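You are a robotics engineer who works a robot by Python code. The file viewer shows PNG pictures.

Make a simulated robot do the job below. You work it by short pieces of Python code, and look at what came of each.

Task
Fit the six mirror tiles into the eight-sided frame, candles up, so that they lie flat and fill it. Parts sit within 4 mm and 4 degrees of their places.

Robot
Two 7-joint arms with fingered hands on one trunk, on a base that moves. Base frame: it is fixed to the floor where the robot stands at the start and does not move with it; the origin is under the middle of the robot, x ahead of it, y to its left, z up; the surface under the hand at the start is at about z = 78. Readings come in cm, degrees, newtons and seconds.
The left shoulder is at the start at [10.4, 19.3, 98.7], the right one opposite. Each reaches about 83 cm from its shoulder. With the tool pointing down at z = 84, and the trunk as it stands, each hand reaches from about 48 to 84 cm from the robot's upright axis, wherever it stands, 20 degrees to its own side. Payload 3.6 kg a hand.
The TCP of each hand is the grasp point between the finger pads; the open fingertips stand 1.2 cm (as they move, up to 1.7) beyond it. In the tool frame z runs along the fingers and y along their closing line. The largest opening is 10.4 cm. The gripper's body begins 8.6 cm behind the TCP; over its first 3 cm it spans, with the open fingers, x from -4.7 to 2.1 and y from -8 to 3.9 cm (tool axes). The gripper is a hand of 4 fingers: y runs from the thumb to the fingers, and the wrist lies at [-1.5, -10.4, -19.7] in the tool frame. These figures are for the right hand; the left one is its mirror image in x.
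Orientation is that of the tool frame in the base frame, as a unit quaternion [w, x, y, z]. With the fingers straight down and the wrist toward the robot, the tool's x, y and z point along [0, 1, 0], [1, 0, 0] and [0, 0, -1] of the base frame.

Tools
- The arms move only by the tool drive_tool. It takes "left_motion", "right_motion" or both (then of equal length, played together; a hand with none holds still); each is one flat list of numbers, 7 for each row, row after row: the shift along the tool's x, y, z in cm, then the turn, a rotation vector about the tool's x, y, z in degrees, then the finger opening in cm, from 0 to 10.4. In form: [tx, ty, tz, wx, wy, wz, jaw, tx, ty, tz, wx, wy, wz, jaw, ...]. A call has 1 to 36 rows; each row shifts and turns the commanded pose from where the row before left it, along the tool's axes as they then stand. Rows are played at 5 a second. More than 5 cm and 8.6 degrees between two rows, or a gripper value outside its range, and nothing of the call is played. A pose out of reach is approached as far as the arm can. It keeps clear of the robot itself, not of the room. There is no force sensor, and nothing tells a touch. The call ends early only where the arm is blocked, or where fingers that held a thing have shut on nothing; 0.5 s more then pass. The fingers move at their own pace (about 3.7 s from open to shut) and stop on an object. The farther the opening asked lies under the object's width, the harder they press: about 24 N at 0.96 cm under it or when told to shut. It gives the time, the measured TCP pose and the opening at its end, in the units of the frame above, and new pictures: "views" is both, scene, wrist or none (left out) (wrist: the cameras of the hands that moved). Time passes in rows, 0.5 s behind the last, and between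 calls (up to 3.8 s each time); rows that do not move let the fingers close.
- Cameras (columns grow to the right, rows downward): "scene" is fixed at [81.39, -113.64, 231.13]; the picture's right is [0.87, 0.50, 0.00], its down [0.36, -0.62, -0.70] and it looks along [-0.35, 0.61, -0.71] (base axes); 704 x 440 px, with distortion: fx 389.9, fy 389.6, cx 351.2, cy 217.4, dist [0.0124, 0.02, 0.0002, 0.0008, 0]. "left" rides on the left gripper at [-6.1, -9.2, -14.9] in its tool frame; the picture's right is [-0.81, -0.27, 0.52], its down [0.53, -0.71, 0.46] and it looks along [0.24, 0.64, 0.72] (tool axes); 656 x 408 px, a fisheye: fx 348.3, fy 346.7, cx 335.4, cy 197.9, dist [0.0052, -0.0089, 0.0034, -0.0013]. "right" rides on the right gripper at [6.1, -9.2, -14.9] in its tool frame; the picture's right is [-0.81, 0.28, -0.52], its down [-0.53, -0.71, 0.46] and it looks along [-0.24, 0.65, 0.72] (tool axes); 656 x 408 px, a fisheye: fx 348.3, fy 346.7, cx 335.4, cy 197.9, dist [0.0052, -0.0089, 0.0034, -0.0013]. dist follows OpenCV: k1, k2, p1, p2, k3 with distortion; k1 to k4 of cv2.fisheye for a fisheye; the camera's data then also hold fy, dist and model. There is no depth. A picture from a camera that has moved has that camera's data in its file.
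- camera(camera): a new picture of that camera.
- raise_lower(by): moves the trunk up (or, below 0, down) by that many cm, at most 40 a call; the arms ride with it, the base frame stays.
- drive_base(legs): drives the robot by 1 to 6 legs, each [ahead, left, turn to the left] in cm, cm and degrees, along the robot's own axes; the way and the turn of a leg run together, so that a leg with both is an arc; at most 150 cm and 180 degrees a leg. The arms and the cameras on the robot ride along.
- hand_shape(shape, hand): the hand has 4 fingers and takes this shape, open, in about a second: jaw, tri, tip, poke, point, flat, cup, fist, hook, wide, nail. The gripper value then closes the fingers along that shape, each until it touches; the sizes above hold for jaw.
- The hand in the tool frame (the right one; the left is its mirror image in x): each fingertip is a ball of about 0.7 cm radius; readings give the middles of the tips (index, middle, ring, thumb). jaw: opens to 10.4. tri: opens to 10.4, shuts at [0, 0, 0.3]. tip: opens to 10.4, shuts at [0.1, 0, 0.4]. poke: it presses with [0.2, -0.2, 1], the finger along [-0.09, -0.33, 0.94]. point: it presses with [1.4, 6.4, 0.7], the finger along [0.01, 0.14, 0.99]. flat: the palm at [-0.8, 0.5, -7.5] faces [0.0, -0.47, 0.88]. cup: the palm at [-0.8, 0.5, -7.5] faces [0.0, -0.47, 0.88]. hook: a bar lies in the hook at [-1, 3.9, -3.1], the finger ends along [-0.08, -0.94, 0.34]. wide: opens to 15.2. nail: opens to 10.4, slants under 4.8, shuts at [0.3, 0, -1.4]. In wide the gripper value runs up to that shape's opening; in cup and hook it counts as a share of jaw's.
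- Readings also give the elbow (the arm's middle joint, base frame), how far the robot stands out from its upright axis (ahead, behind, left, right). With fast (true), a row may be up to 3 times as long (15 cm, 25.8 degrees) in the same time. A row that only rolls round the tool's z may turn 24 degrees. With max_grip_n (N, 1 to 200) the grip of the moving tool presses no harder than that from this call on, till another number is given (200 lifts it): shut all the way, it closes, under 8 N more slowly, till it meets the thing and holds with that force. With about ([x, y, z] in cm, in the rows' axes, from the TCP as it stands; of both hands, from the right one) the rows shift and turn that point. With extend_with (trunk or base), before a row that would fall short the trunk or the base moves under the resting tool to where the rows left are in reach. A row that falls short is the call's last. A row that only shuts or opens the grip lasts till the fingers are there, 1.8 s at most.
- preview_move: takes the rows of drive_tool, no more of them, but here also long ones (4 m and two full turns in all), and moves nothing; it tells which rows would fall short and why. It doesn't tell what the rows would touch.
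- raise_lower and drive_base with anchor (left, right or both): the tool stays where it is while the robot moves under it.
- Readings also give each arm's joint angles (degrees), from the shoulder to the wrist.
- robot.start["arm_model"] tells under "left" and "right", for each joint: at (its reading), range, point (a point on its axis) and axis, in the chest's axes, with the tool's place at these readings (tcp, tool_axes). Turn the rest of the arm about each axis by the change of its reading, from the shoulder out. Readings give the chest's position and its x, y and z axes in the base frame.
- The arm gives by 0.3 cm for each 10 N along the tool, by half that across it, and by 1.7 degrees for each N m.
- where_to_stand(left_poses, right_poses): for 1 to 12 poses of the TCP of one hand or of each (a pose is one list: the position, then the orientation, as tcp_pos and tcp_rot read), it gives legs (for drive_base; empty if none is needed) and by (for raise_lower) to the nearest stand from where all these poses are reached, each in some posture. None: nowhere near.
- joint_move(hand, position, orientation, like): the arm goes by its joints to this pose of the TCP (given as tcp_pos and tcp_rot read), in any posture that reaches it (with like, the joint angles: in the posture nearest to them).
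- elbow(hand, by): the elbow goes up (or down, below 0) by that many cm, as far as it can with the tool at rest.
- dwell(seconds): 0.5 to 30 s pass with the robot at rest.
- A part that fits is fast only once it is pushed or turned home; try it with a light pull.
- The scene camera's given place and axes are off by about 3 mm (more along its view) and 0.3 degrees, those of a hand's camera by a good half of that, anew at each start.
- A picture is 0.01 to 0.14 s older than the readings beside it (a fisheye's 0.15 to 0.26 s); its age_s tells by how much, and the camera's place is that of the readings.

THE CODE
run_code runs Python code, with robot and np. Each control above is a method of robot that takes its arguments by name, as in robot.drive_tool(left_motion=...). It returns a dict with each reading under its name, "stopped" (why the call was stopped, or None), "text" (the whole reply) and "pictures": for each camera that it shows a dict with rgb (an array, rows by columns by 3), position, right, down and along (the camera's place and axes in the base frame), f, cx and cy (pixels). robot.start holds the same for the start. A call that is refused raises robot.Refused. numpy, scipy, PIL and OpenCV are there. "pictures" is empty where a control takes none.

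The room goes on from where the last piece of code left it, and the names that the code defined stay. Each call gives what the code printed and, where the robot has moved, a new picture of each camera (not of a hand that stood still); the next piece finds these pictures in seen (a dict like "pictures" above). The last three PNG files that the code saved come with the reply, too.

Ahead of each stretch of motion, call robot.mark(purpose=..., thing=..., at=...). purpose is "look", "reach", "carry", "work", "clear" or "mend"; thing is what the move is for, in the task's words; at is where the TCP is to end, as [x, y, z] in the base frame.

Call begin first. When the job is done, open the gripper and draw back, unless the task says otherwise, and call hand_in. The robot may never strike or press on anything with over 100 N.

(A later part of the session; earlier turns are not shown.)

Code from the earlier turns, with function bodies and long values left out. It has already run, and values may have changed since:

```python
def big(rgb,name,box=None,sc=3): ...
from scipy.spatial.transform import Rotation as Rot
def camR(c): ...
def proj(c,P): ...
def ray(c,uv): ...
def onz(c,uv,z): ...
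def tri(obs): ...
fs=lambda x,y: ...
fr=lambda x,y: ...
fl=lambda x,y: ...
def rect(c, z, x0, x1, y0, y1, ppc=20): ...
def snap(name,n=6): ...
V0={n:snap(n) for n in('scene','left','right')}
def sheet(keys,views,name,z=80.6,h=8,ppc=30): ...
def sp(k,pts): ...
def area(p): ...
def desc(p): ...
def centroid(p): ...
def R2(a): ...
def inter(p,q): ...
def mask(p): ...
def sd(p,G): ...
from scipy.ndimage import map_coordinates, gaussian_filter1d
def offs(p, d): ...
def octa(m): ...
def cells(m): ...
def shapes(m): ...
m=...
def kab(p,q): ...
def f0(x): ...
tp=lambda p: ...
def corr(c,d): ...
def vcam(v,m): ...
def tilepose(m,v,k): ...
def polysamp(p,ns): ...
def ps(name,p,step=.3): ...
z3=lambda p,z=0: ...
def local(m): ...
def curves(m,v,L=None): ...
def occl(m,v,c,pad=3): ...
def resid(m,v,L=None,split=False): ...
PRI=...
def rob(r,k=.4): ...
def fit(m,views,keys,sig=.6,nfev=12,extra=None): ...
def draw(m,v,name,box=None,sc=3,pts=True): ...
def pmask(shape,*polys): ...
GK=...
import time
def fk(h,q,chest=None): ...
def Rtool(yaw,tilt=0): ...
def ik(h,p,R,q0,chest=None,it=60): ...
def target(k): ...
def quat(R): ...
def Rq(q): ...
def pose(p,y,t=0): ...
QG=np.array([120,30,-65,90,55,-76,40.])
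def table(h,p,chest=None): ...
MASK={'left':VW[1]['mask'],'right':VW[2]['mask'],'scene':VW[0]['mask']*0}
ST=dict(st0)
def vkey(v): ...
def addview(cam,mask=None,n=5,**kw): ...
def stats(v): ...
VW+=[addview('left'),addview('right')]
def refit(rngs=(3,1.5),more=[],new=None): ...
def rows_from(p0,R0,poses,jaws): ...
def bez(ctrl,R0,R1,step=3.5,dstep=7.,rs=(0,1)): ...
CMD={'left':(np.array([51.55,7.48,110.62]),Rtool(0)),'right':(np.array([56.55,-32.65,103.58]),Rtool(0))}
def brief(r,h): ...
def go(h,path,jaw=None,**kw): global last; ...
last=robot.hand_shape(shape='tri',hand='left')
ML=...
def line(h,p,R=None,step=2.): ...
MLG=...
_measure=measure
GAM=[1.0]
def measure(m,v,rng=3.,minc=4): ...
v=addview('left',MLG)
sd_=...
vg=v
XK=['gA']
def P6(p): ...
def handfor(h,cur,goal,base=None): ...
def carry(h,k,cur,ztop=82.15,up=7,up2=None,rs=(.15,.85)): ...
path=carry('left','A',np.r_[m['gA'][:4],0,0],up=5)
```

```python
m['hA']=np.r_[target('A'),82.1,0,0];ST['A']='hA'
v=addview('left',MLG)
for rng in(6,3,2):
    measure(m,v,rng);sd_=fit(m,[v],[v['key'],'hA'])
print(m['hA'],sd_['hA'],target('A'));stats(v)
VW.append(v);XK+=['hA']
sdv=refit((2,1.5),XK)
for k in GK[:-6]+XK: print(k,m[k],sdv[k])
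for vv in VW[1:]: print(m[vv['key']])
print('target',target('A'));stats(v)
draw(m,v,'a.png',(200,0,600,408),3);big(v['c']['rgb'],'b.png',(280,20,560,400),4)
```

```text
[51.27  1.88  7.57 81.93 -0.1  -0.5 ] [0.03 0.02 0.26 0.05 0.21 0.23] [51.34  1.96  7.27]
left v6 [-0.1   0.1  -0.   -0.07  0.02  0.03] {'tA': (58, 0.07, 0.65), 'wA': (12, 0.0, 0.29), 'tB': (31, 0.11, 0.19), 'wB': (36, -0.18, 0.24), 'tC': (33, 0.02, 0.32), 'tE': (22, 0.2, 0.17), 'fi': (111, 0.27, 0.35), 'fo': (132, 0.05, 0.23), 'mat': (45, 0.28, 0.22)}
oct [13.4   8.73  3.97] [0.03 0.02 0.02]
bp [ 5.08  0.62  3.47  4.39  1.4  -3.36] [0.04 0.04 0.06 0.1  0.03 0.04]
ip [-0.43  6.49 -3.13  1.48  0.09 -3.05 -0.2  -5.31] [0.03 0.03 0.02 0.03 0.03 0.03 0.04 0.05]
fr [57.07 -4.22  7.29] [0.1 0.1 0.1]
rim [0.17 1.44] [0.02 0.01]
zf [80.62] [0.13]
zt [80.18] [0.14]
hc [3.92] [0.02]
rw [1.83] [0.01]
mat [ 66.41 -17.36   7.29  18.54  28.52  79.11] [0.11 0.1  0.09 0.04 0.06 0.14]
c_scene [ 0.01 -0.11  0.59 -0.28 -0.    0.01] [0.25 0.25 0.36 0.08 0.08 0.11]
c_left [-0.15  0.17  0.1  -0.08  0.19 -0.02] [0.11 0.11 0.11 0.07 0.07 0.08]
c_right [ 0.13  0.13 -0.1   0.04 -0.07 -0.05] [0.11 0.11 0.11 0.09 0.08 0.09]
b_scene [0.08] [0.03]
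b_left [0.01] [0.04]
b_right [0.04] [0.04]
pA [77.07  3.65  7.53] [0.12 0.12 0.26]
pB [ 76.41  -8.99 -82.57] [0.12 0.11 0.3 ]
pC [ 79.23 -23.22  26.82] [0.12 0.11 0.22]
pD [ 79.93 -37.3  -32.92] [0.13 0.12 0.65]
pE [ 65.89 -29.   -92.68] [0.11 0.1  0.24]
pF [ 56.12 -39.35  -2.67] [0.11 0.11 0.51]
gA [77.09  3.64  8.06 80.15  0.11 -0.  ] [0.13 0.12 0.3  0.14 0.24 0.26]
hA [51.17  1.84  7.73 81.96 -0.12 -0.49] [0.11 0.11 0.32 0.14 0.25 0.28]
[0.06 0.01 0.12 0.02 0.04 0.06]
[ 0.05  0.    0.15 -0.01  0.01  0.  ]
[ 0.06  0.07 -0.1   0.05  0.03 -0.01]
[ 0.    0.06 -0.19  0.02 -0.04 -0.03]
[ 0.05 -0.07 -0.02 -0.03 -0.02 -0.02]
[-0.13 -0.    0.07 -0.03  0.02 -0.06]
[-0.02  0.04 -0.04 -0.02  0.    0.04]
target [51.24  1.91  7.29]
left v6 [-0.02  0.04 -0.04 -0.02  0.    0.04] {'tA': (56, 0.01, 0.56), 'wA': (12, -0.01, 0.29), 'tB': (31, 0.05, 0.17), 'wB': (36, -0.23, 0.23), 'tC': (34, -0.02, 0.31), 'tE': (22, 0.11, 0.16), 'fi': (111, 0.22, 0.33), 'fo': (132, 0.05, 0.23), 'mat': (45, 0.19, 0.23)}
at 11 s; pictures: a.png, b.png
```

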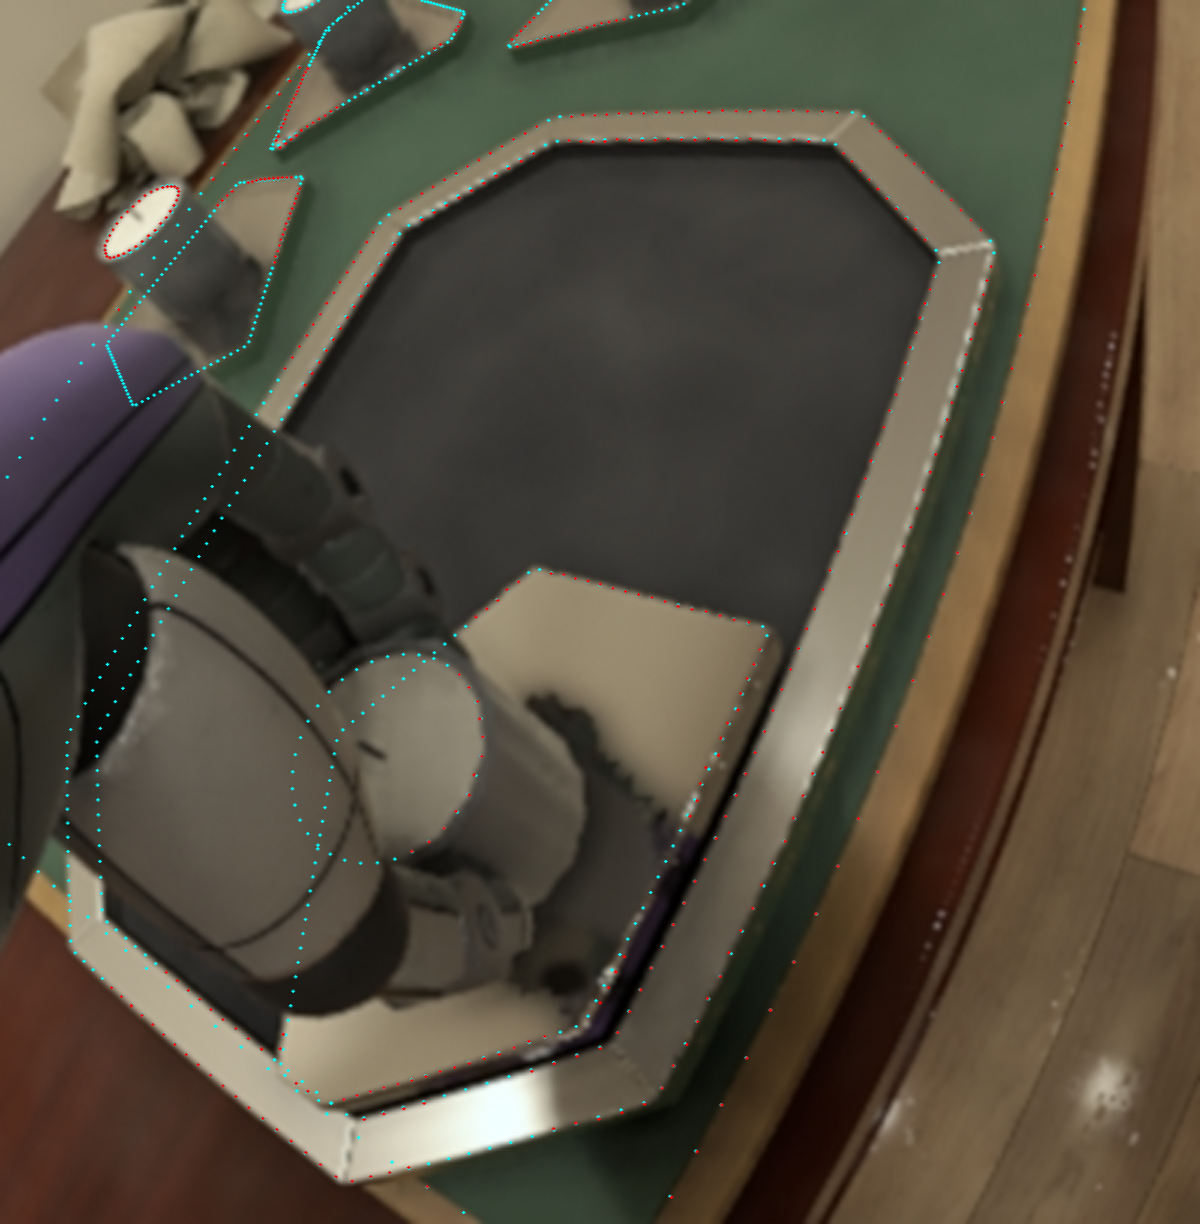

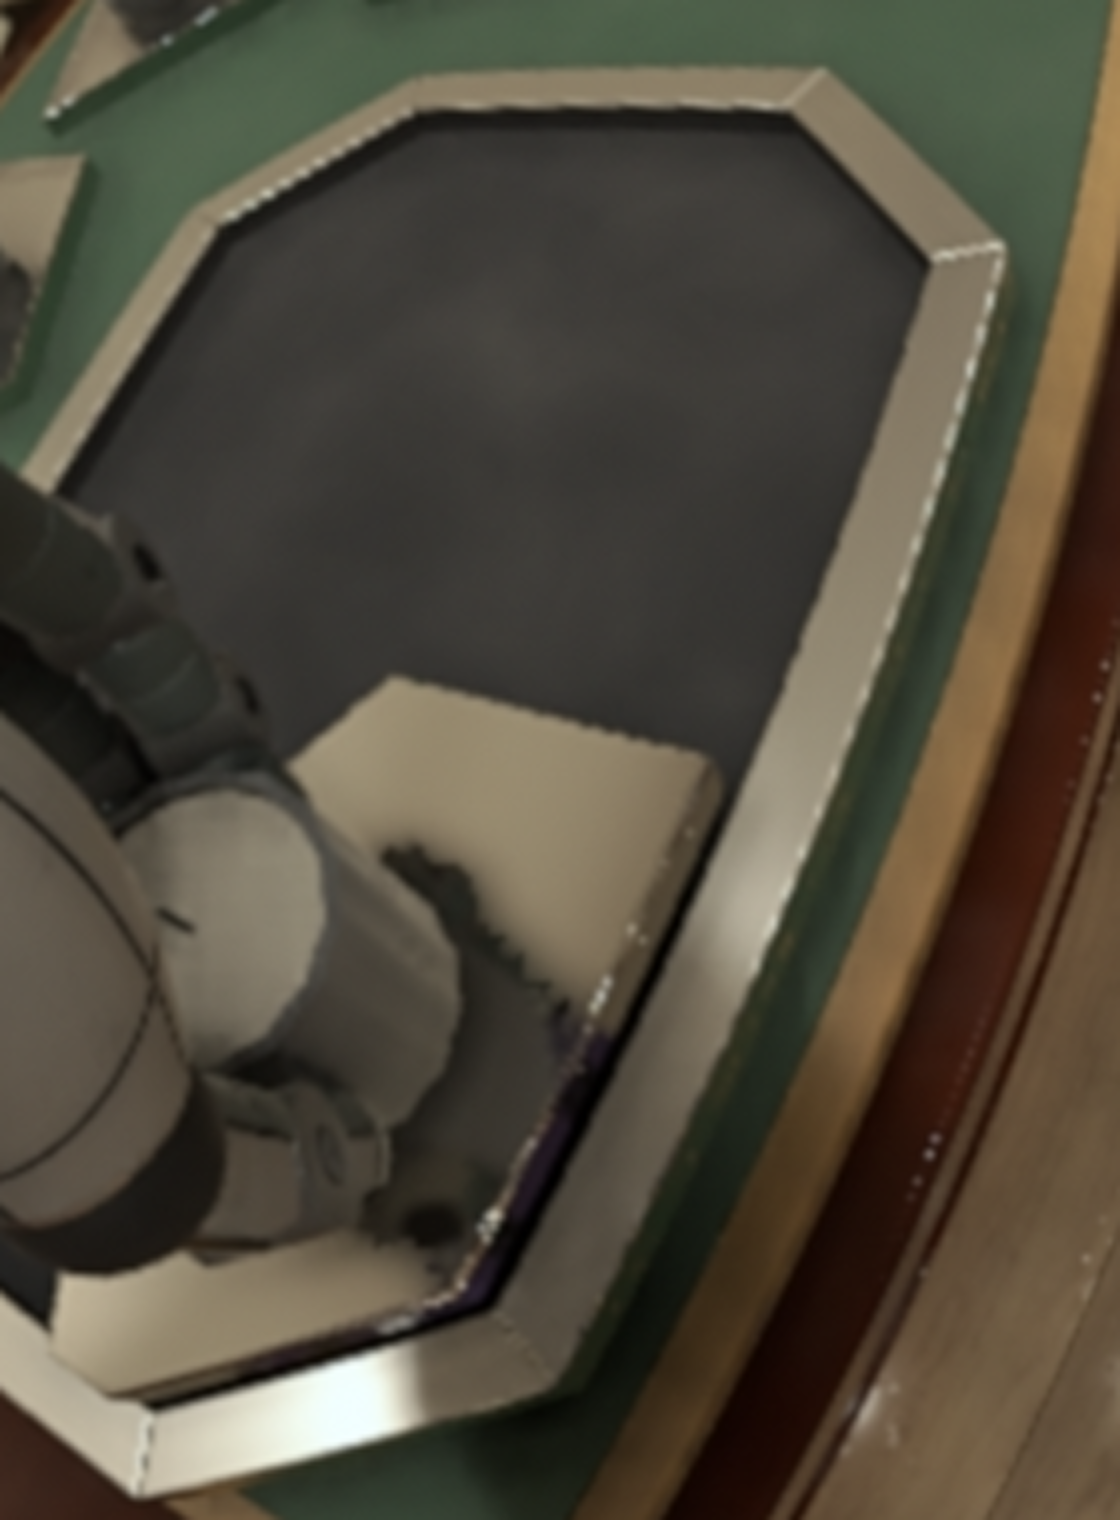

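```python
PRI['gap']=(.12,.1)
if 'gap' not in GK: GK.insert(0,'gap')
sdv=refit((1.5,),XK)
for k in GK[:10]+XK: print(k,m[k],sdv[k])
print(target('A'))
def vprof(v,P,N):
    c=vcam(v,m);g=v['c']['raw'].mean(2);zs=np.arange(.3,-1.6,-.1);o=[]
    for z in zs:
        uv=proj(c,P+N*.05+[0,0,z]);o.append(map_coordinates(g,[uv[:,1],uv[:,0]],order=1).mean())
    print(' '.join('%.1f:%d'%a for a in zip(zs,o)))
P,N,E,D=curves(m,v)['fi']
for e in(1,2,3): vprof(v,P[(E==e)&(D>.7)],N[(E==e)&(D>.7)])
for vv in(VW[-3],VW[-1]):
  for n,e in(('tE',4),('tC',4)):
    P,N,E,D=curves(m,vv)[n];i=np.nonzero((E==e)&(D>.7))[0][-7:];vprof(vv,P[i],N[i])
```

```text
gap [0.11] [0.02]
oct [13.48  8.8   4.01] [0.05 0.04 0.03]
bp [ 5.09  0.6   3.55  4.48  1.39 -3.38] [0.04 0.04 0.08 0.12 0.03 0.04]
ip [-0.42  6.52 -3.14  1.47  0.12 -3.09 -0.23 -5.33] [0.03 0.04 0.02 0.03 0.03 0.04 0.04 0.05]
fr [57.06 -4.22  7.28] [0.1 0.1 0.1]
rim [0.1  1.37] [0.04 0.04]
zf [80.61] [0.13]
zt [80.18] [0.14]
hc [3.92] [0.02]
rw [1.83] [0.01]
gA [77.08  3.64  8.04 80.15  0.11 -0.01] [0.13 0.12 0.3  0.14 0.23 0.26]
hA [51.17  1.84  7.75 81.94 -0.18 -0.47] [0.11 0.11 0.32 0.14 0.25 0.28]
[51.19  1.93  7.28]
0.3:130 0.2:139 0.1:143 -0.0:125 -0.1:85 -0.2:45 -0.3:27 -0.4:25 -0.5:27 -0.6:31 -0.7:37 -0.8:45 -0.9:50 -1.0:53 -1.1:54 -1.2:54 -1.3:55 -1.4:56 -1.5:57
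0.3:128 0.2:130 0.1:124 -0.0:97 -0.1:59 -0.2:33 -0.3:26 -0.4:26 -0.5:27 -0.6:30 -0.7:36 -0.8:44 -0.9:49 -1.0:51 -1.1:52 -1.2:52 -1.3:53 -1.4:53 -1.5:54
0.3:114 0.2:104 0.1:90 -0.0:74 -0.1:57 -0.2:42 -0.3:33 -0.4:30 -0.5:31 -0.6:34 -0.7:38 -0.8:41 -0.9:44 -1.0:46 -1.1:47 -1.2:49 -1.3:51 -1.4:52 -1.5:53
0.3:77 0.2:85 0.1:92 -0.0:87 -0.1:68 -0.2:53 -0.3:48 -0.4:47 -0.5:45 -0.6:43 -0.7:43 -0.8:46 -0.9:51 -1.0:57 -1.1:61 -1.2:63 -1.3:65 -1.4:66 -1.5:68
0.3:106 0.2:110 0.1:105 -0.0:88 -0.1:68 -0.2:56 -0.3:53 -0.4:53 -0.5:53 -0.6:52 -0.7:53 -0.8:56 -0.9:61 -1.0:65 -1.1:68 -1.2:69 -1.3:70 -1.4:70 -1.5:71
0.3:124 0.2:123 0.1:114 -0.0:96 -0.1:73 -0.2:55 -0.3:47 -0.4:46 -0.5:46 -0.6:46 -0.7:47 -0.8:51 -0.9:57 -1.0:63 -1.1:67 -1.2:69 -1.3:70 -1.4:71 -1.5:72
0.3:124 0.2:125 0.1:120 -0.0:102 -0.1:79 -0.2:60 -0.3:50 -0.4:48 -0.5:48 -0.6:49 -0.7:51 -0.8:55 -0.9:61 -1.0:67 -1.1:71 -1.2:73 -1.3:73 -1.4:74 -1.5:74
at 11 s; pictures: none, as the robot has not moved
```

```python
m['zq']=np.array([80.8])
def lower(h,k,zs,bias=(0,0,0),tf=.6):
    cur=m[ST[k]].copy();cur[4:]*=tf
    path=[handfor(h,cur,np.r_[target(k)+bias,z,0,0]) for z in zs]
    return go(h,path)
cnt=[0]
def look(h,k,z,mask,other=None,rngs=(6,3,2),init=None):
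    cnt[0]+=1;key='h%s%d'%(k,cnt[0]);m[key]=np.r_[target(k),z,0,0] if init is None else np.array(init,float);ST[k]=key
    vs=[addview(h,mask)]
    if other is not None: vs.append(addview('left' if h=='right' else 'right',other))
    for rng in rngs:
        for v in vs: measure(m,v,rng)
        sd_=fit(m,vs,[v['key'] for v in vs]+[key])
    print(key,m[key],'sd',sd_[key],'err',m[key][:3]-target(k))
    for v in vs: stats(v)
    return vs
lower('left','A',[81.8,81.55,81.25])
vs=look('left','A',81.25,MLG);draw(m,vs[0],'a.png',(200,0,600,408),3)
```

```text
t 12.1 stopped None | pos [51.17, 2.02, 83.73] cmd [51.36  2.05 83.74] rot err [-0.21 -0.33  0.19] w 3.46
  tips [[-0.96, 2.4, 0.43], [0.93, 2.3, 0.39], [2.55, -0.53, -6.46], [-0.04, -2.61, 0.26]] q [124.7, 39.8, -74.9, 135.5, 63.6, -84.2, 63.5] elbow [43.23, 37.24, 97.56] chest [15.8, -0.04, 99.97]
hA1 [51.13  1.92  7.52 81.44 -0.08 -0.48] sd [0.03 0.02 0.25 0.05 0.23 0.23] err [-0.06 -0.01  0.24]
left v7 [-0.07  0.06 -0.02  0.01 -0.07 -0.01] {'tA': (57, 0.02, 0.55), 'wA': (12, -0.02, 0.28), 'tB': (33, -0.04, 0.15), 'wB': (36, -0.31, 0.18), 'tC': (32, 0.01, 0.47), 'tE': (13, -0.03, 0.23), 'fi': (103, 0.26, 0.43), 'fo': (133, 0.06, 0.17), 'mat': (44, 0.2, 0.23)}
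at 12 s; pictures: scene, left, a.png
```

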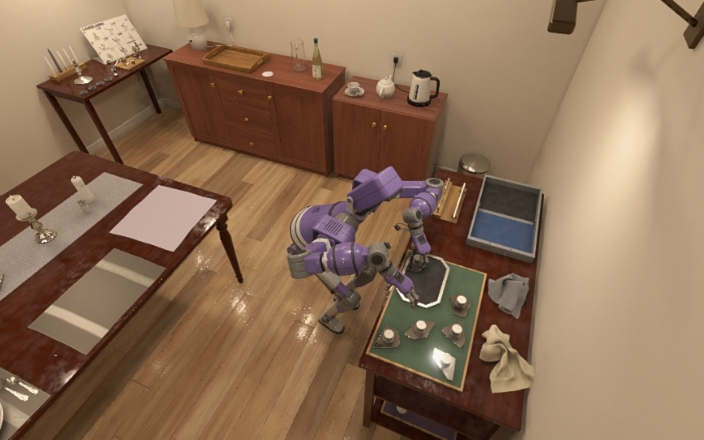

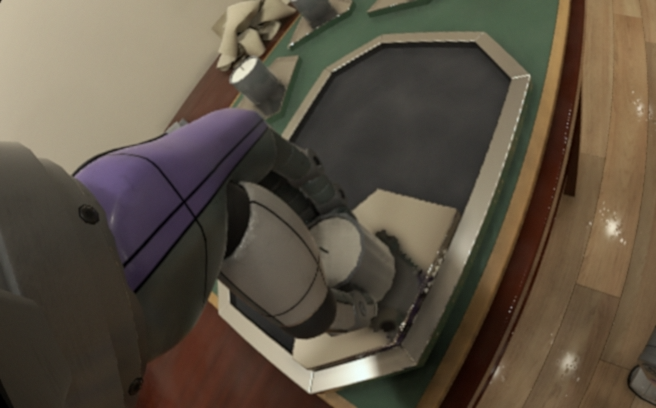

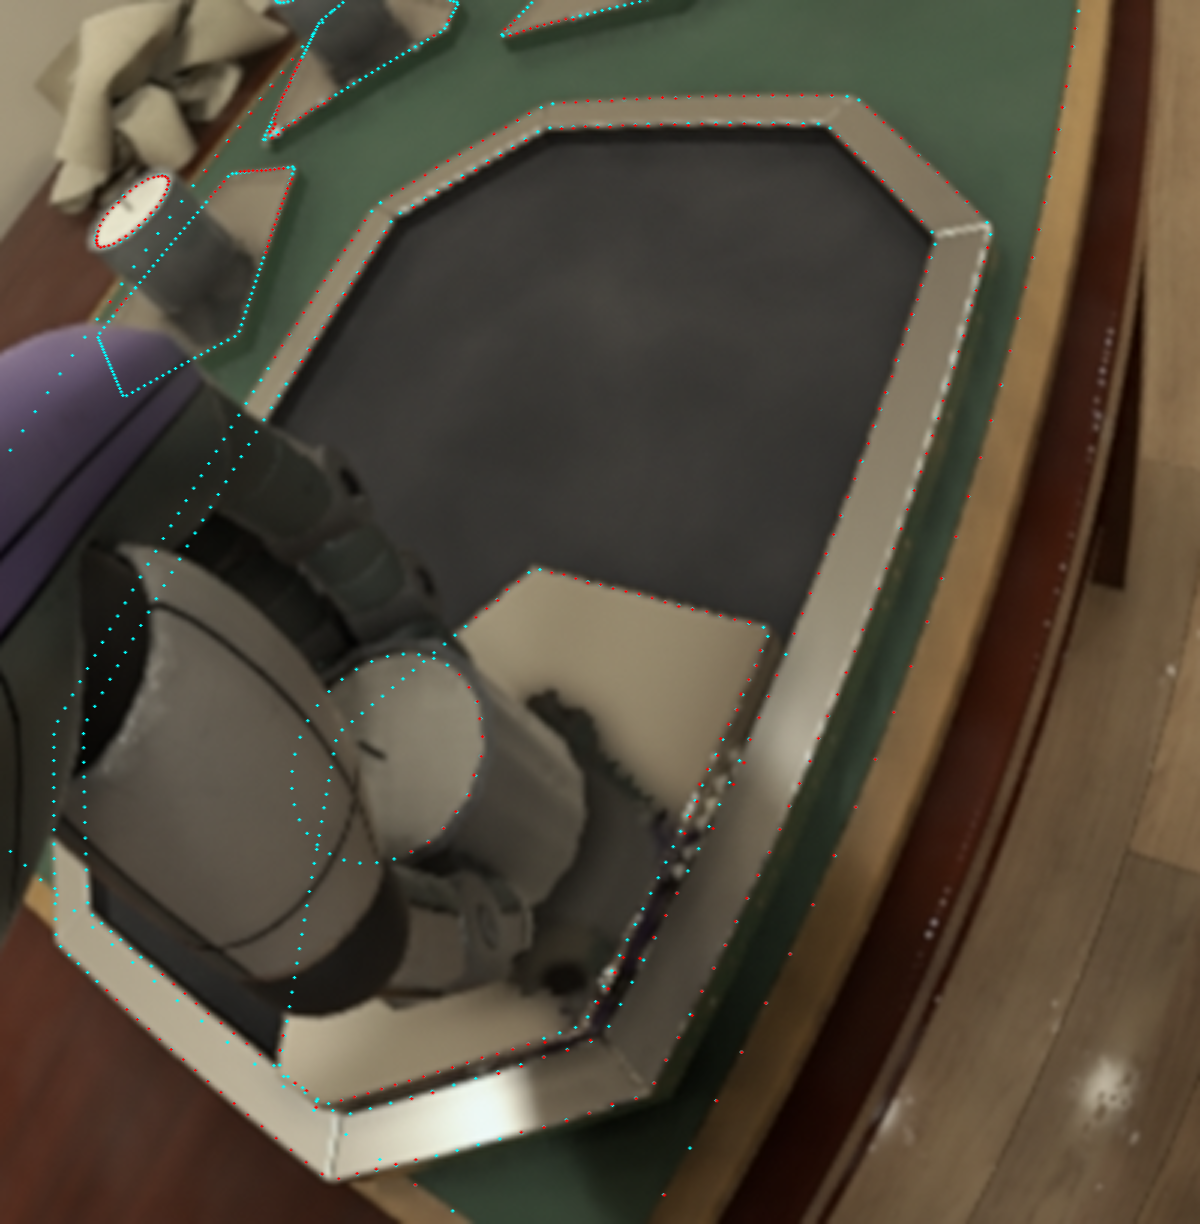

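```python
lower('left','A',[81.1,80.78],bias=(-.02,0,0),tf=.5)
vs=look('left','A',80.8,MLG);draw(m,vs[0],'a.png',(200,0,600,408),3)
```

```text
t 12.7 stopped None | pos [51.28, 2.0, 83.06] cmd [51.41  2.06 83.08] rot err [-0.13  0.15  0.01] w 3.44
  tips [[-0.96, 2.4, 0.43], [0.93, 2.3, 0.39], [2.55, -0.53, -6.46], [-0.04, -2.61, 0.26]] q [123.9, 40.0, -75.3, 135.0, 63.4, -83.6, 62.5] elbow [43.26, 37.04, 96.95] chest [15.79, -0.04, 99.98]
hA2 [51.15  1.99  7.21 80.98  0.21  0.15] sd [0.03 0.02 0.23 0.05 0.22 0.21] err [-0.04  0.05 -0.07]
left v8 [-0.14  0.02 -0.19 -0.02  0.1  -0.03] {'tA': (60, -0.01, 0.45), 'wA': (12, -0.05, 0.31), 'tB': (33, 0.0, 0.14), 'wB': (36, -0.23, 0.25), 'tC': (31, 0.08, 0.42), 'tE': (2, 0.41, 0.12), 'fi': (85, 0.31, 0.25), 'fo': (134, 0.03, 0.24), 'mat': (44, 0.16, 0.21)}
at 13 s; pictures: scene, left, a.png
```

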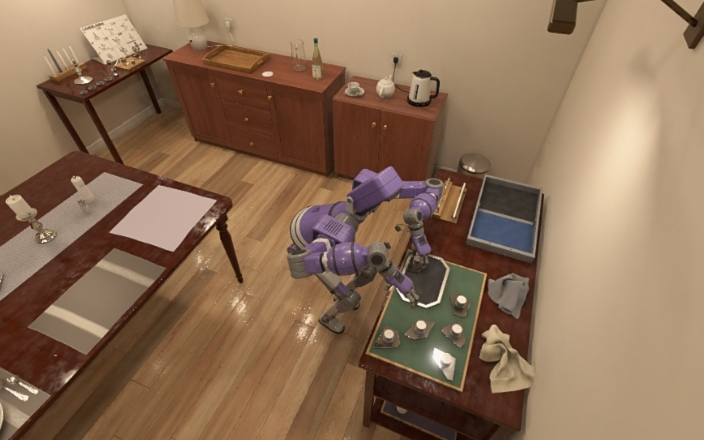

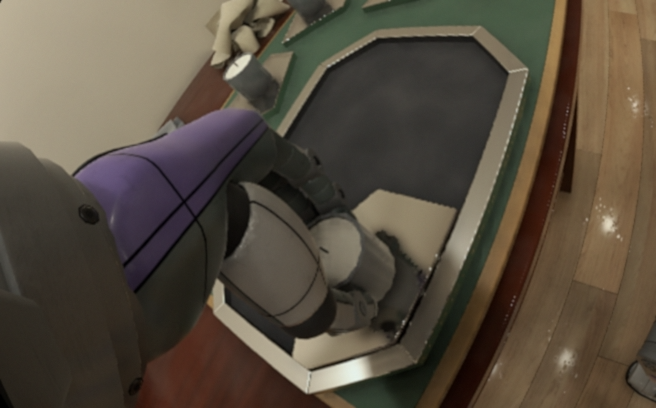

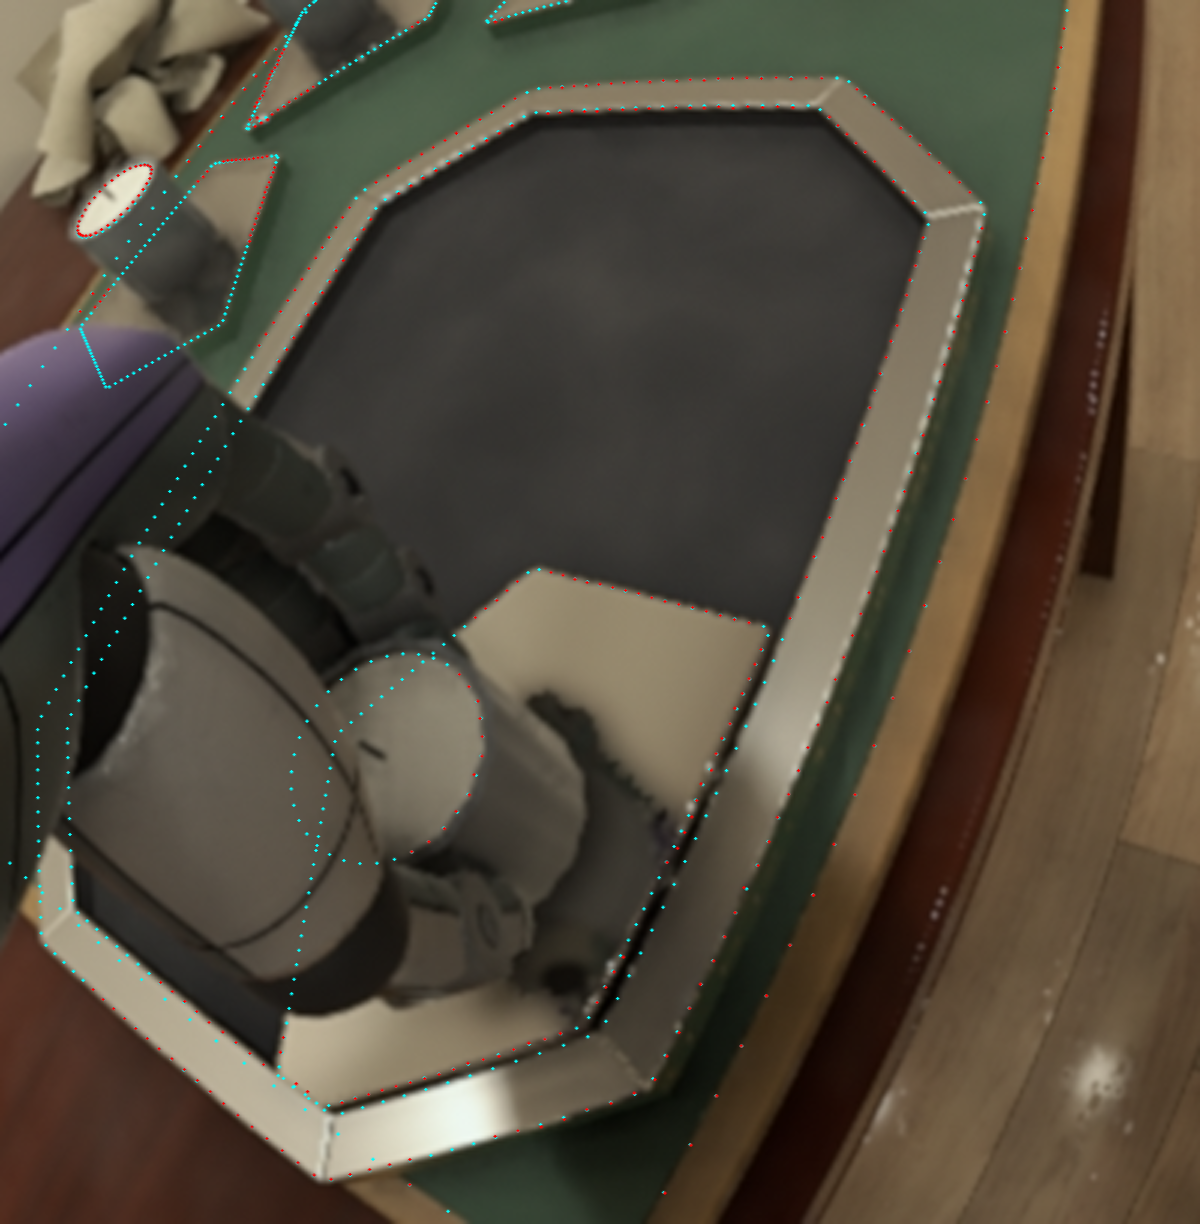

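```python
vA2=vs[0]
robot.mark(purpose='clear',thing='mirror tile in the near-left corner',at=[60,26,94])
go('left',[CMD['left']],5.8)
MLO=ML|MLG|pmask((408,656),[(330,290),(392,300),(392,350),(330,350)])
vs=look('left','A',80.9,MLO);draw(m,vs[0],'a.png',(200,0,600,408),3)
```

```text
t 14.3 stopped None | pos [51.27, 1.98, 83.09] cmd [51.41  2.06 83.08] rot err [-0.13  0.15  0.01] w 5.81
  tips [[-0.85, 3.67, 0.4], [0.93, 3.66, 0.38], [2.47, -0.67, -5.54], [-0.08, -3.75, 0.26]] q [124.0, 40.0, -75.3, 135.0, 63.5, -83.6, 62.5] elbow [43.26, 37.04, 96.95] chest [15.79, -0.04, 99.97]
hA3 [51.15  1.96  7.36 80.74  0.09  0.03] sd [0.03 0.02 0.26 0.04 0.19 0.24] err [-0.04  0.03  0.08]
left v9 [-0.02  0.08 -0.09 -0.03  0.04 -0.05] {'tA': (45, -0.02, 0.34), 'wA': (13, -0.04, 0.35), 'tB': (34, -0.02, 0.14), 'wB': (36, -0.17, 0.26), 'tC': (32, 0.03, 0.54), 'tE': (1, 0.51, 0.0), 'fi': (76, 0.4, 0.23), 'fo': (124, 0.04, 0.25), 'mat': (44, 0.14, 0.22)}
at 14 s; pictures: scene, left, a.png
```

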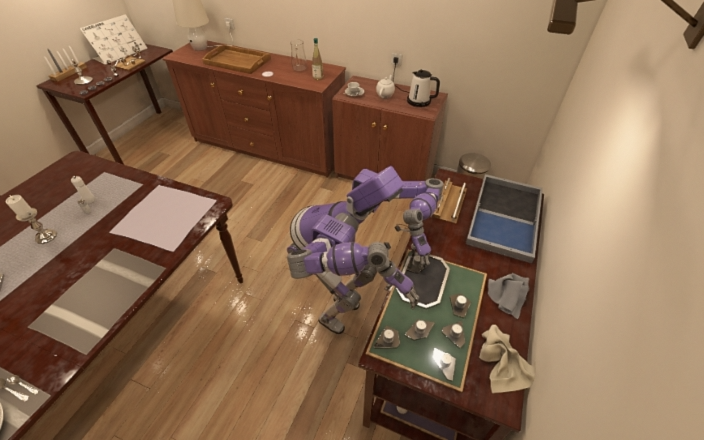

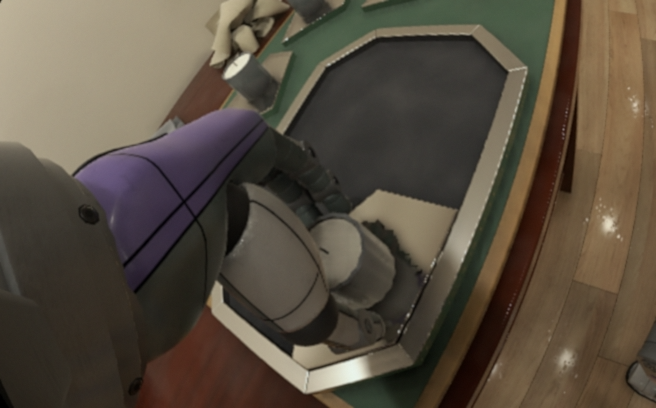

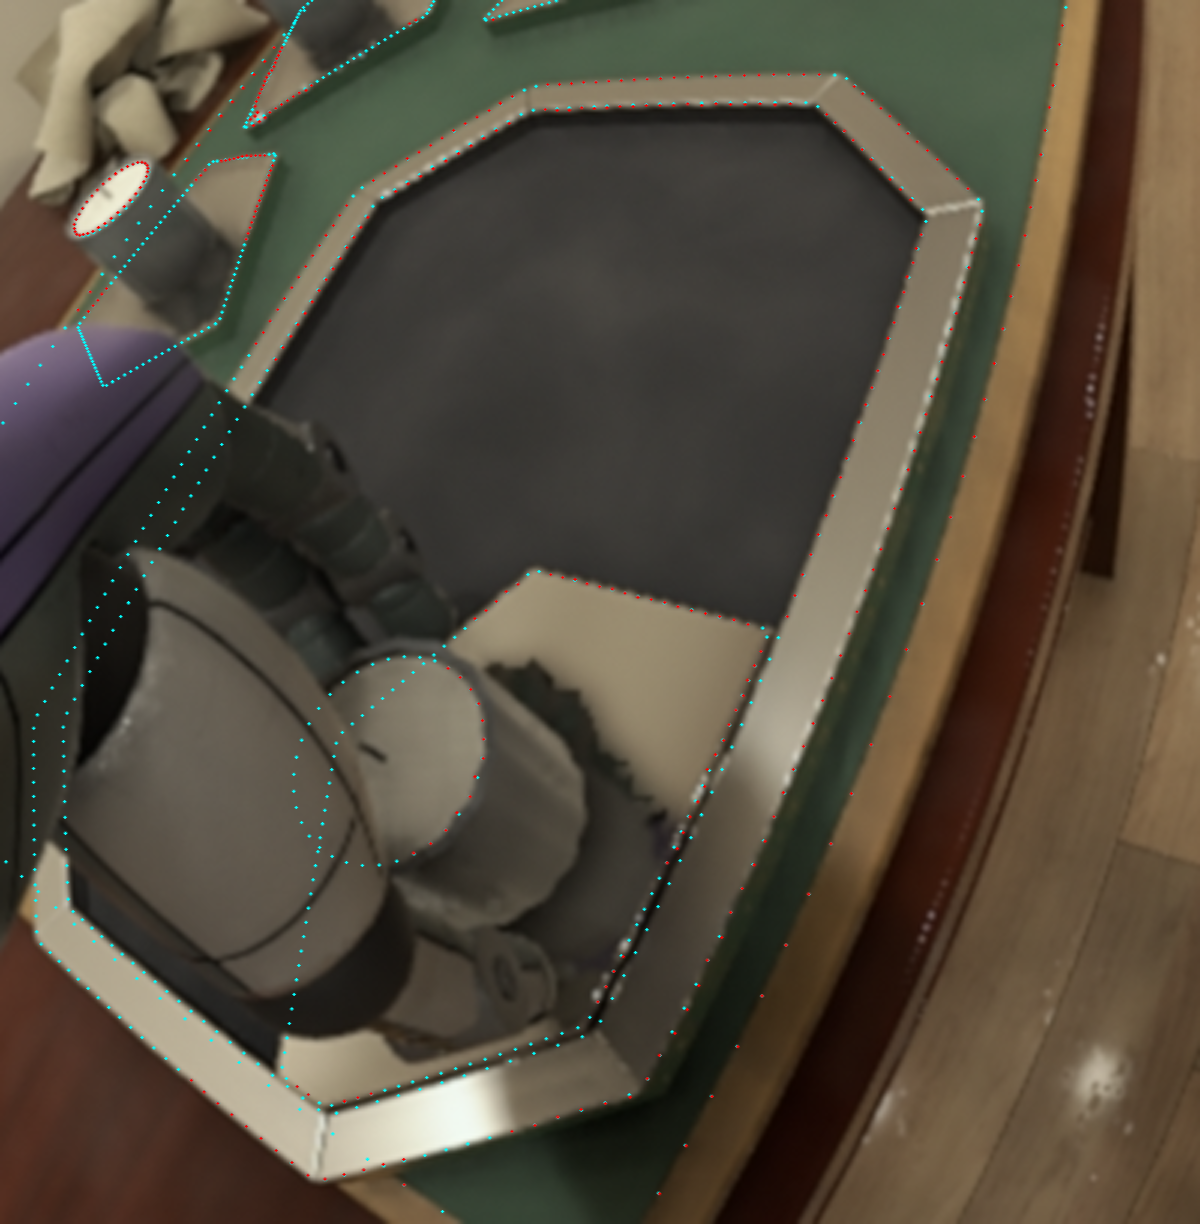

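```python
m['qA']=m[ST['A']][:3].copy();ST['A']='qA';m['zq']=np.array([80.75])
v=addview('left',MLO);VW.append(v);XK+=['qA','zq']
sdv=refit((2,1.5),XK,[v]);print(m['qA']-target('A'),m['zq'],m['zf'],m['zt'],m[v['key']])
PY=dict(F=45,D=10,C=50,E=-20,B=-5)
def seq(k):
    d=target(k)[2]-m['p'+k][2];y=PY[k];p=m['p'+k][:2];t=target(k)[:2]
    return [(np.r_[p,89],Rtool(y)),(np.r_[p,82.4],Rtool(y)),(np.r_[p,89],Rtool(y)),(np.r_[t,89],Rtool(y+d)),(np.r_[t,83],Rtool(y+d)),(np.r_[t,89],Rtool(y+d))]
for ks in('F','FDC','FEB'):
    pp=sum([seq(k) for k in ks],[])
    r=robot.preview_move(right_motion=rows_from(*CMD['right'],pp,[7]*len(pp)));print(ks,r['text'])
print(r.keys())
for k in 'FDCEB':
    for i in(1,4):
        q,e,mg=ik('right',*seq(k)[i],QG);print(k,q.round(),round(e,2),round(mg),fk('right',q)[2][3])
```

```text
[-0.04  0.03  0.09] [80.73] [80.62] [80.19] [-0.02  0.06 -0.07 -0.01  0.04 -0.05]
F every row is in reach
right fingertips at the last pose, as now bent (base frame): [[55.1, -3.4, 88.8], [56.6, -4.3, 88.7], [58.0, -5.3, 89.1], [48.9, -13.3, 88.8]]
FDC right hand would fall short: row 13, 15 (row 13: joint 2 at its end (1 is at the shoulder); short by 0.4 cm and 0.0 degrees; another posture of the arm reaches the last pose; with extend_with the robot looks for a place from which the rows are in reach)
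right fingertips at the last pose, as now bent (base frame): [[67.5, -5.5, 88.8], [68.4, -6.9, 88.7], [69.3, -8.4, 89.1], [57.7, -11.9, 88.9]]
FEB right hand would fall short: row 10, 11, 12, 13, 14, 15, 16 (row 10: joint 2 at its end (1 is at the shoulder); short by 3.7 cm and 10.0 degrees; another posture of the arm reaches the last pose; with extend_with the robot looks for a place from which the rows are in reach)
right fingertips at the last pose, as now bent (base frame): [[59.4, 4.1, 88.8], [61.1, 4.0, 88.7], [62.8, 3.9, 89.1], [59.0, -7.6, 88.9]]
dict_keys(['stopped', 'text', 'right hand would fall short', 'right fingertips at the last pose, as now bent (base frame)', 'pictures'])
F [ 94.  88. -48.  99. 112. -67. -37.] 0.0 45 [ 21.2  -50.35  98.37]
F [113.  56. -63. 130.  81. -71.  18.] 0.0 14 [ 36.8  -43.51  94.47]
D [117.  43. -53.  50.  70. -69.  -9.] 0.0 46 [ 41.79 -38.67  95.42]
D [110.  60. -59. 120.  85. -70.   7.] 0.0 24 [ 34.55 -45.13  94.36]
C [119.  30. -53.  44.  85. -78. -42.] 0.0 37 [ 45.4  -33.04  95.85]
C [118.  46. -68. 114.  67. -75.  36.] 0.0 30 [ 40.79 -39.81  95.14]
E [119.  62. -71. 110.  55. -86.  65.] 0.0 29 [ 34.2  -45.63  96.66]
E [117.  24. -67.  98.  88. -73. -10.] 0.0 42 [ 46.56 -29.62  93.71]
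B [123.  26. -75.  81.  52. -82.  57.] 0.0 33 [ 46.58 -30.49  96.59]
B [115.  34. -64.  99.  96. -76. -24.] 0.0 39 [ 44.21 -34.64  93.5 ]
at 14 s; pictures: scene
```

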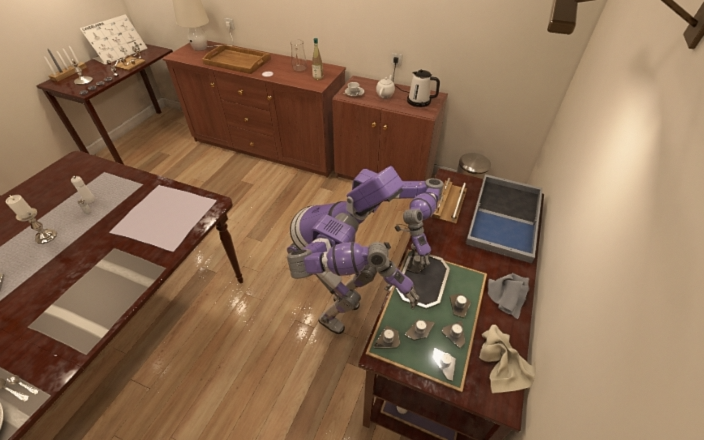

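```python
def camat(h,p,R):
    c=dict(V0[h]);R0=Rtool(0);D=R@R0.T;sx=6.1 if h=='right' else -6.1
    c['position']=np.array(p)+R@[sx,-9.2,-14.9]
    for a in('right','down','along'): c[a]=D@V0[h][a]
    return c
FO=z3(offs(octa(m),-1.37)@R2(m['fr'][2]).T+m['fr'][:2],80.6)
for p,y in(([58,24,98],-50),([60,24,98],-55),([56,22,98],-45)):
    print(p,y,proj(camat('left',p,Rtool(y)),FO).round().tolist())
pF=np.r_[m['pF'][:2],88.5]
qF=ik('right',pF,Rtool(45),[105,85,-55,99,112,-70,-37],it=9)[0];print(qF,fk('right',qF)[2][3])
q0=np.array(last['right_joint angles'])
for u in np.linspace(0,1,6):
    f=fk('right',q0+(qF-q0)*u);print(f[0],f[1][:,2],f[2][3])
```

```text
[58, 24, 98] -50 [[403.0, 164.0], [416.0, 56.0], [445.0, 31.0], [510.0, 18.0], [546.0, 32.0], [576.0, 147.0], [537.0, 190.0], [438.0, 197.0]]
[60, 24, 98] -55 [[406.0, 168.0], [408.0, 61.0], [435.0, 35.0], [498.0, 18.0], [536.0, 29.0], [578.0, 138.0], [544.0, 183.0], [446.0, 198.0]]
[56, 22, 98] -45 [[396.0, 173.0], [421.0, 60.0], [453.0, 35.0], [521.0, 26.0], [556.0, 44.0], [572.0, 171.0], [526.0, 213.0], [426.0, 210.0]]
[109.3   85.34 -51.57  96.85 110.82 -77.9  -32.59] [ 22.54 -50.16  98.74]
[ 56.47 -32.6  103.66] [ 0.  0. -1.] [ 20.93 -45.79 114.91]
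[ 54.24 -39.14 101.77] [-0.01  0.01 -1.  ] [ 17.72 -47.84 111.46]
[ 52.78 -42.8   98.3 ] [-0.02  0.03 -1.  ] [ 16.37 -49.33 107.34]
[ 52.73 -43.64  94.3 ] [-0.03  0.05 -1.  ] [ 16.95 -50.22 103.36]
[ 54.02 -42.19  90.81] [-0.03  0.04 -1.  ] [ 19.18 -50.49 100.3 ]
[ 56.11 -39.33  88.5 ] [-0.  0. -1.] [ 22.54 -50.16  98.74]
at 14 s; pictures: none, as the robot has not moved
```

```python
robot.mark(purpose='clear',thing='mirror tile in the near-left corner',at=[56.5,24,99])
p0,R0=CMD['left'];p1=np.array([56.5,24,99.])
path=bez([p0,p0+[0,0,8],p0+[0,0,12],p0+[0,0,14],p1],R0,Rtool(-47),3.3,7,(.3,1))
go('left',path)
robot.mark(purpose='reach',thing='mirror tile at the near right, by its candle',at=[56.1,-39.35,82.4])
last=robot.hand_shape(shape='tri',hand='right')
last=robot.joint_move(hand='right',position=[float(a) for a in pF],orientation=[float(a) for a in quat(Rtool(45))],like=[float(a) for a in qF])
CMD['right']=(pF,Rtool(45));brief(last,'right')
```

```text
t 17.4 stopped None | pos [56.51, 24.1, 99.02] cmd [56.5 24.  99. ] rot err [-0.4   0.09 -0.04] w 5.8
  tips [[-0.85, 3.67, 0.4], [0.93, 3.66, 0.38], [2.5, -0.69, -5.52], [-0.08, -3.75, 0.26]] q [129.8, 65.2, -51.9, 105.3, 104.4, -90.2, -1.6] elbow [32.95, 46.73, 100.55] chest [15.79, -0.04, 100.0]
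t 21.0 stopped None | pos [56.17, -39.26, 88.54] cmd [ 56.11 -39.33  88.5 ] rot err [-0.36  0.03 -0.03] w 10.19
  tips [[0.8, 5.81, 0.33], [-0.94, 5.94, 0.41], [-2.57, -0.71, -5.52], [0.02, -6.0, 0.28]] q [104.9, 85.0, -46.7, 97.0, 110.1, -78.4, -32.4] elbow [22.71, -50.38, 98.54] chest [15.74, 0.01, 99.94]
at 21 s; pictures: scene, right, left
```

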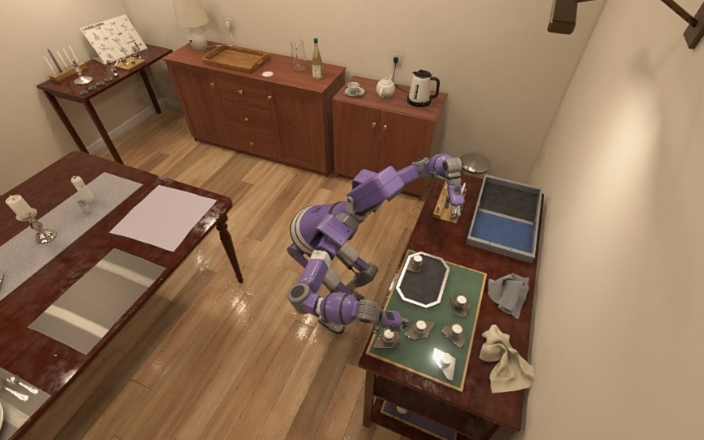

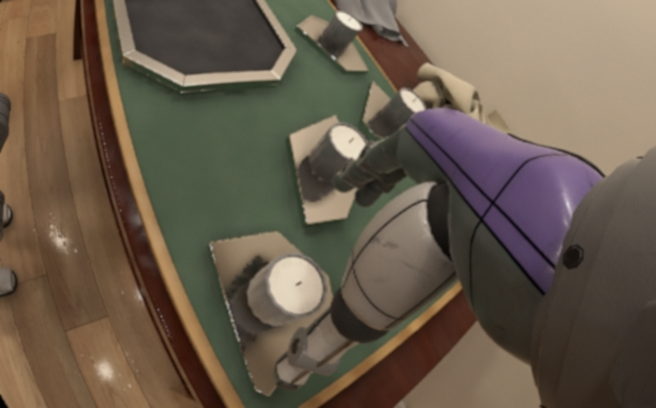

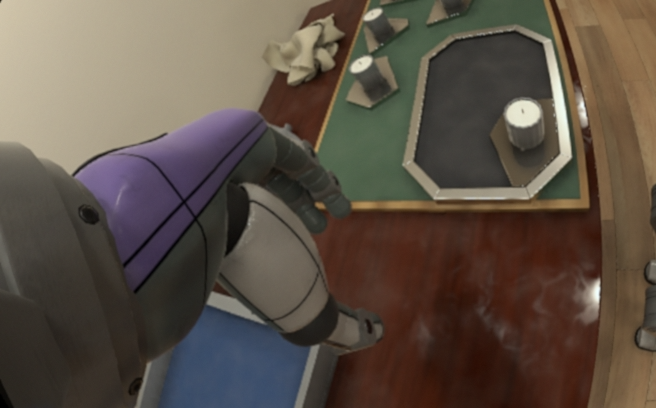

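```python
MR=MASK['right']|pmask((408,656),[(410,115),(330,175),(335,196),(365,210)])
MLP=ML|pmask((408,656),[(300,125),(356,200),(355,220),(320,238)])
new=[addview('right',MR),addview('left',MLP)]
for v in new:
    for rng in(5,2.5):
        measure(m,v,rng);fit(m,[v],[v['key']])
VW+=new
t=time.time();sdv=refit((2,),XK,new);print(time.time()-t)
for k in GK[:-6]+XK: print(k,m[k],sdv[k])
print(m['qA']-target('A'))
for v in new: stats(v)
draw(m,new[0],'a.png',(80,0,440,408),3);draw(m,new[1],'b.png',(320,0,620,230),4)
pp=sum([seq(k) for k in 'FDC'],[]);print(robot.preview_move(right_motion=rows_from(*CMD['right'],pp,[7]*len(pp)))['text'])
pp=sum([seq(k) for k in 'FEB'],[]);print(robot.preview_move(right_motion=rows_from(*CMD['right'],pp,[7]*len(pp)))['text'])
```

```text
7.1674041748046875
gap [0.11] [0.02]
oct [13.51  8.82  4.03] [0.04 0.04 0.02]
bp [ 5.11  0.61  3.57  4.5   1.39 -3.38] [0.04 0.04 0.07 0.11 0.03 0.03]
ip [-0.41  6.54 -3.13  1.49  0.13 -3.08 -0.23 -5.34] [0.02 0.03 0.02 0.02 0.03 0.04 0.04 0.05]
fr [57.14 -4.24  7.32] [0.08 0.08 0.08]
rim [0.07 1.36] [0.04 0.04]
zf [80.62] [0.12]
zt [80.21] [0.12]
hc [3.92] [0.01]
rw [1.83] [0.01]
mat [ 66.49 -17.38   7.34  18.55  28.54  79.12] [0.08 0.08 0.08 0.03 0.05 0.12]
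c_scene [ 0.02 -0.09  0.48 -0.29 -0.   -0.04] [0.25 0.25 0.3  0.08 0.08 0.11]
c_left [-0.19  0.11  0.1  -0.12  0.22 -0.05] [0.09 0.09 0.1  0.06 0.06 0.07]
c_right [ 0.15  0.1   0.    0.06 -0.13 -0.01] [0.09 0.09 0.1  0.07 0.07 0.07]
b_scene [0.07] [0.03]
b_left [0.01] [0.03]
b_right [0.04] [0.03]
pA [77.14  3.65  7.48] [0.09 0.09 0.24]
pB [ 76.48  -9.   -82.55] [0.09 0.08 0.26]
pC [ 79.33 -23.24  27.05] [0.09 0.08 0.22]
pD [ 80.02 -37.33 -32.64] [0.1  0.09 0.64]
pE [ 65.98 -29.02 -92.65] [0.08 0.08 0.2 ]
pF [ 56.19 -39.37  -2.82] [0.08 0.09 0.26]
gA [77.17  3.64  8.   80.15  0.05  0.09] [0.09 0.09 0.28 0.13 0.22 0.25]
hA [51.24  1.82  7.72 81.95 -0.24 -0.39] [0.09 0.08 0.3  0.13 0.24 0.26]
qA [51.22  1.94  7.09] [0.08 0.08 0.27]
zq [80.77] [0.12]
[-0.03  0.02 -0.23]
right v11 [-0.08 -0.    0.1   0.   -0.04  0.09] {'tB': (56, -0.01, 0.22), 'wB': (36, -0.2, 0.3), 'tC': (34, 0.04, 0.2), 'wC': (22, -0.18, 0.27), 'tE': (53, -0.04, 0.19), 'wE': (25, -0.05, 0.25), 'tF': (56, 0.11, 0.5), 'wF': (36, 0.11, 0.17), 'fi': (73, 0.13, 0.18), 'fo': (84, -0.02, 0.15), 'mat': (53, 0.07, 0.18)}
left v12 [ 0.01 -0.06  0.04 -0.01  0.06  0.04] {'tA': (50, -0.04, 0.66), 'wA': (36, 0.04, 0.17), 'tB': (55, -0.05, 0.19), 'wB': (36, -0.09, 0.17), 'tC': (43, 0.09, 0.16), 'wC': (36, -0.21, 0.12), 'tE': (26, -0.0, 0.18), 'fi': (118, 0.14, 0.3), 'fo': (148, 0.01, 0.21), 'mat': (81, 0.06, 0.2)}
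every row is in reach
right fingertips at the last pose, as now bent (base frame): [[67.6, -5.4, 88.7], [68.6, -6.8, 88.6], [63.7, -11.5, 94.5], [57.8, -12.0, 88.8]]
every row is in reach
right fingertips at the last pose, as now bent (base frame): [[59.4, 4.1, 88.7], [61.1, 4.0, 88.6], [62.1, -2.7, 94.5], [59.2, -7.7, 88.8]]
at 21 s; pictures: scene, a.png, b.png
```

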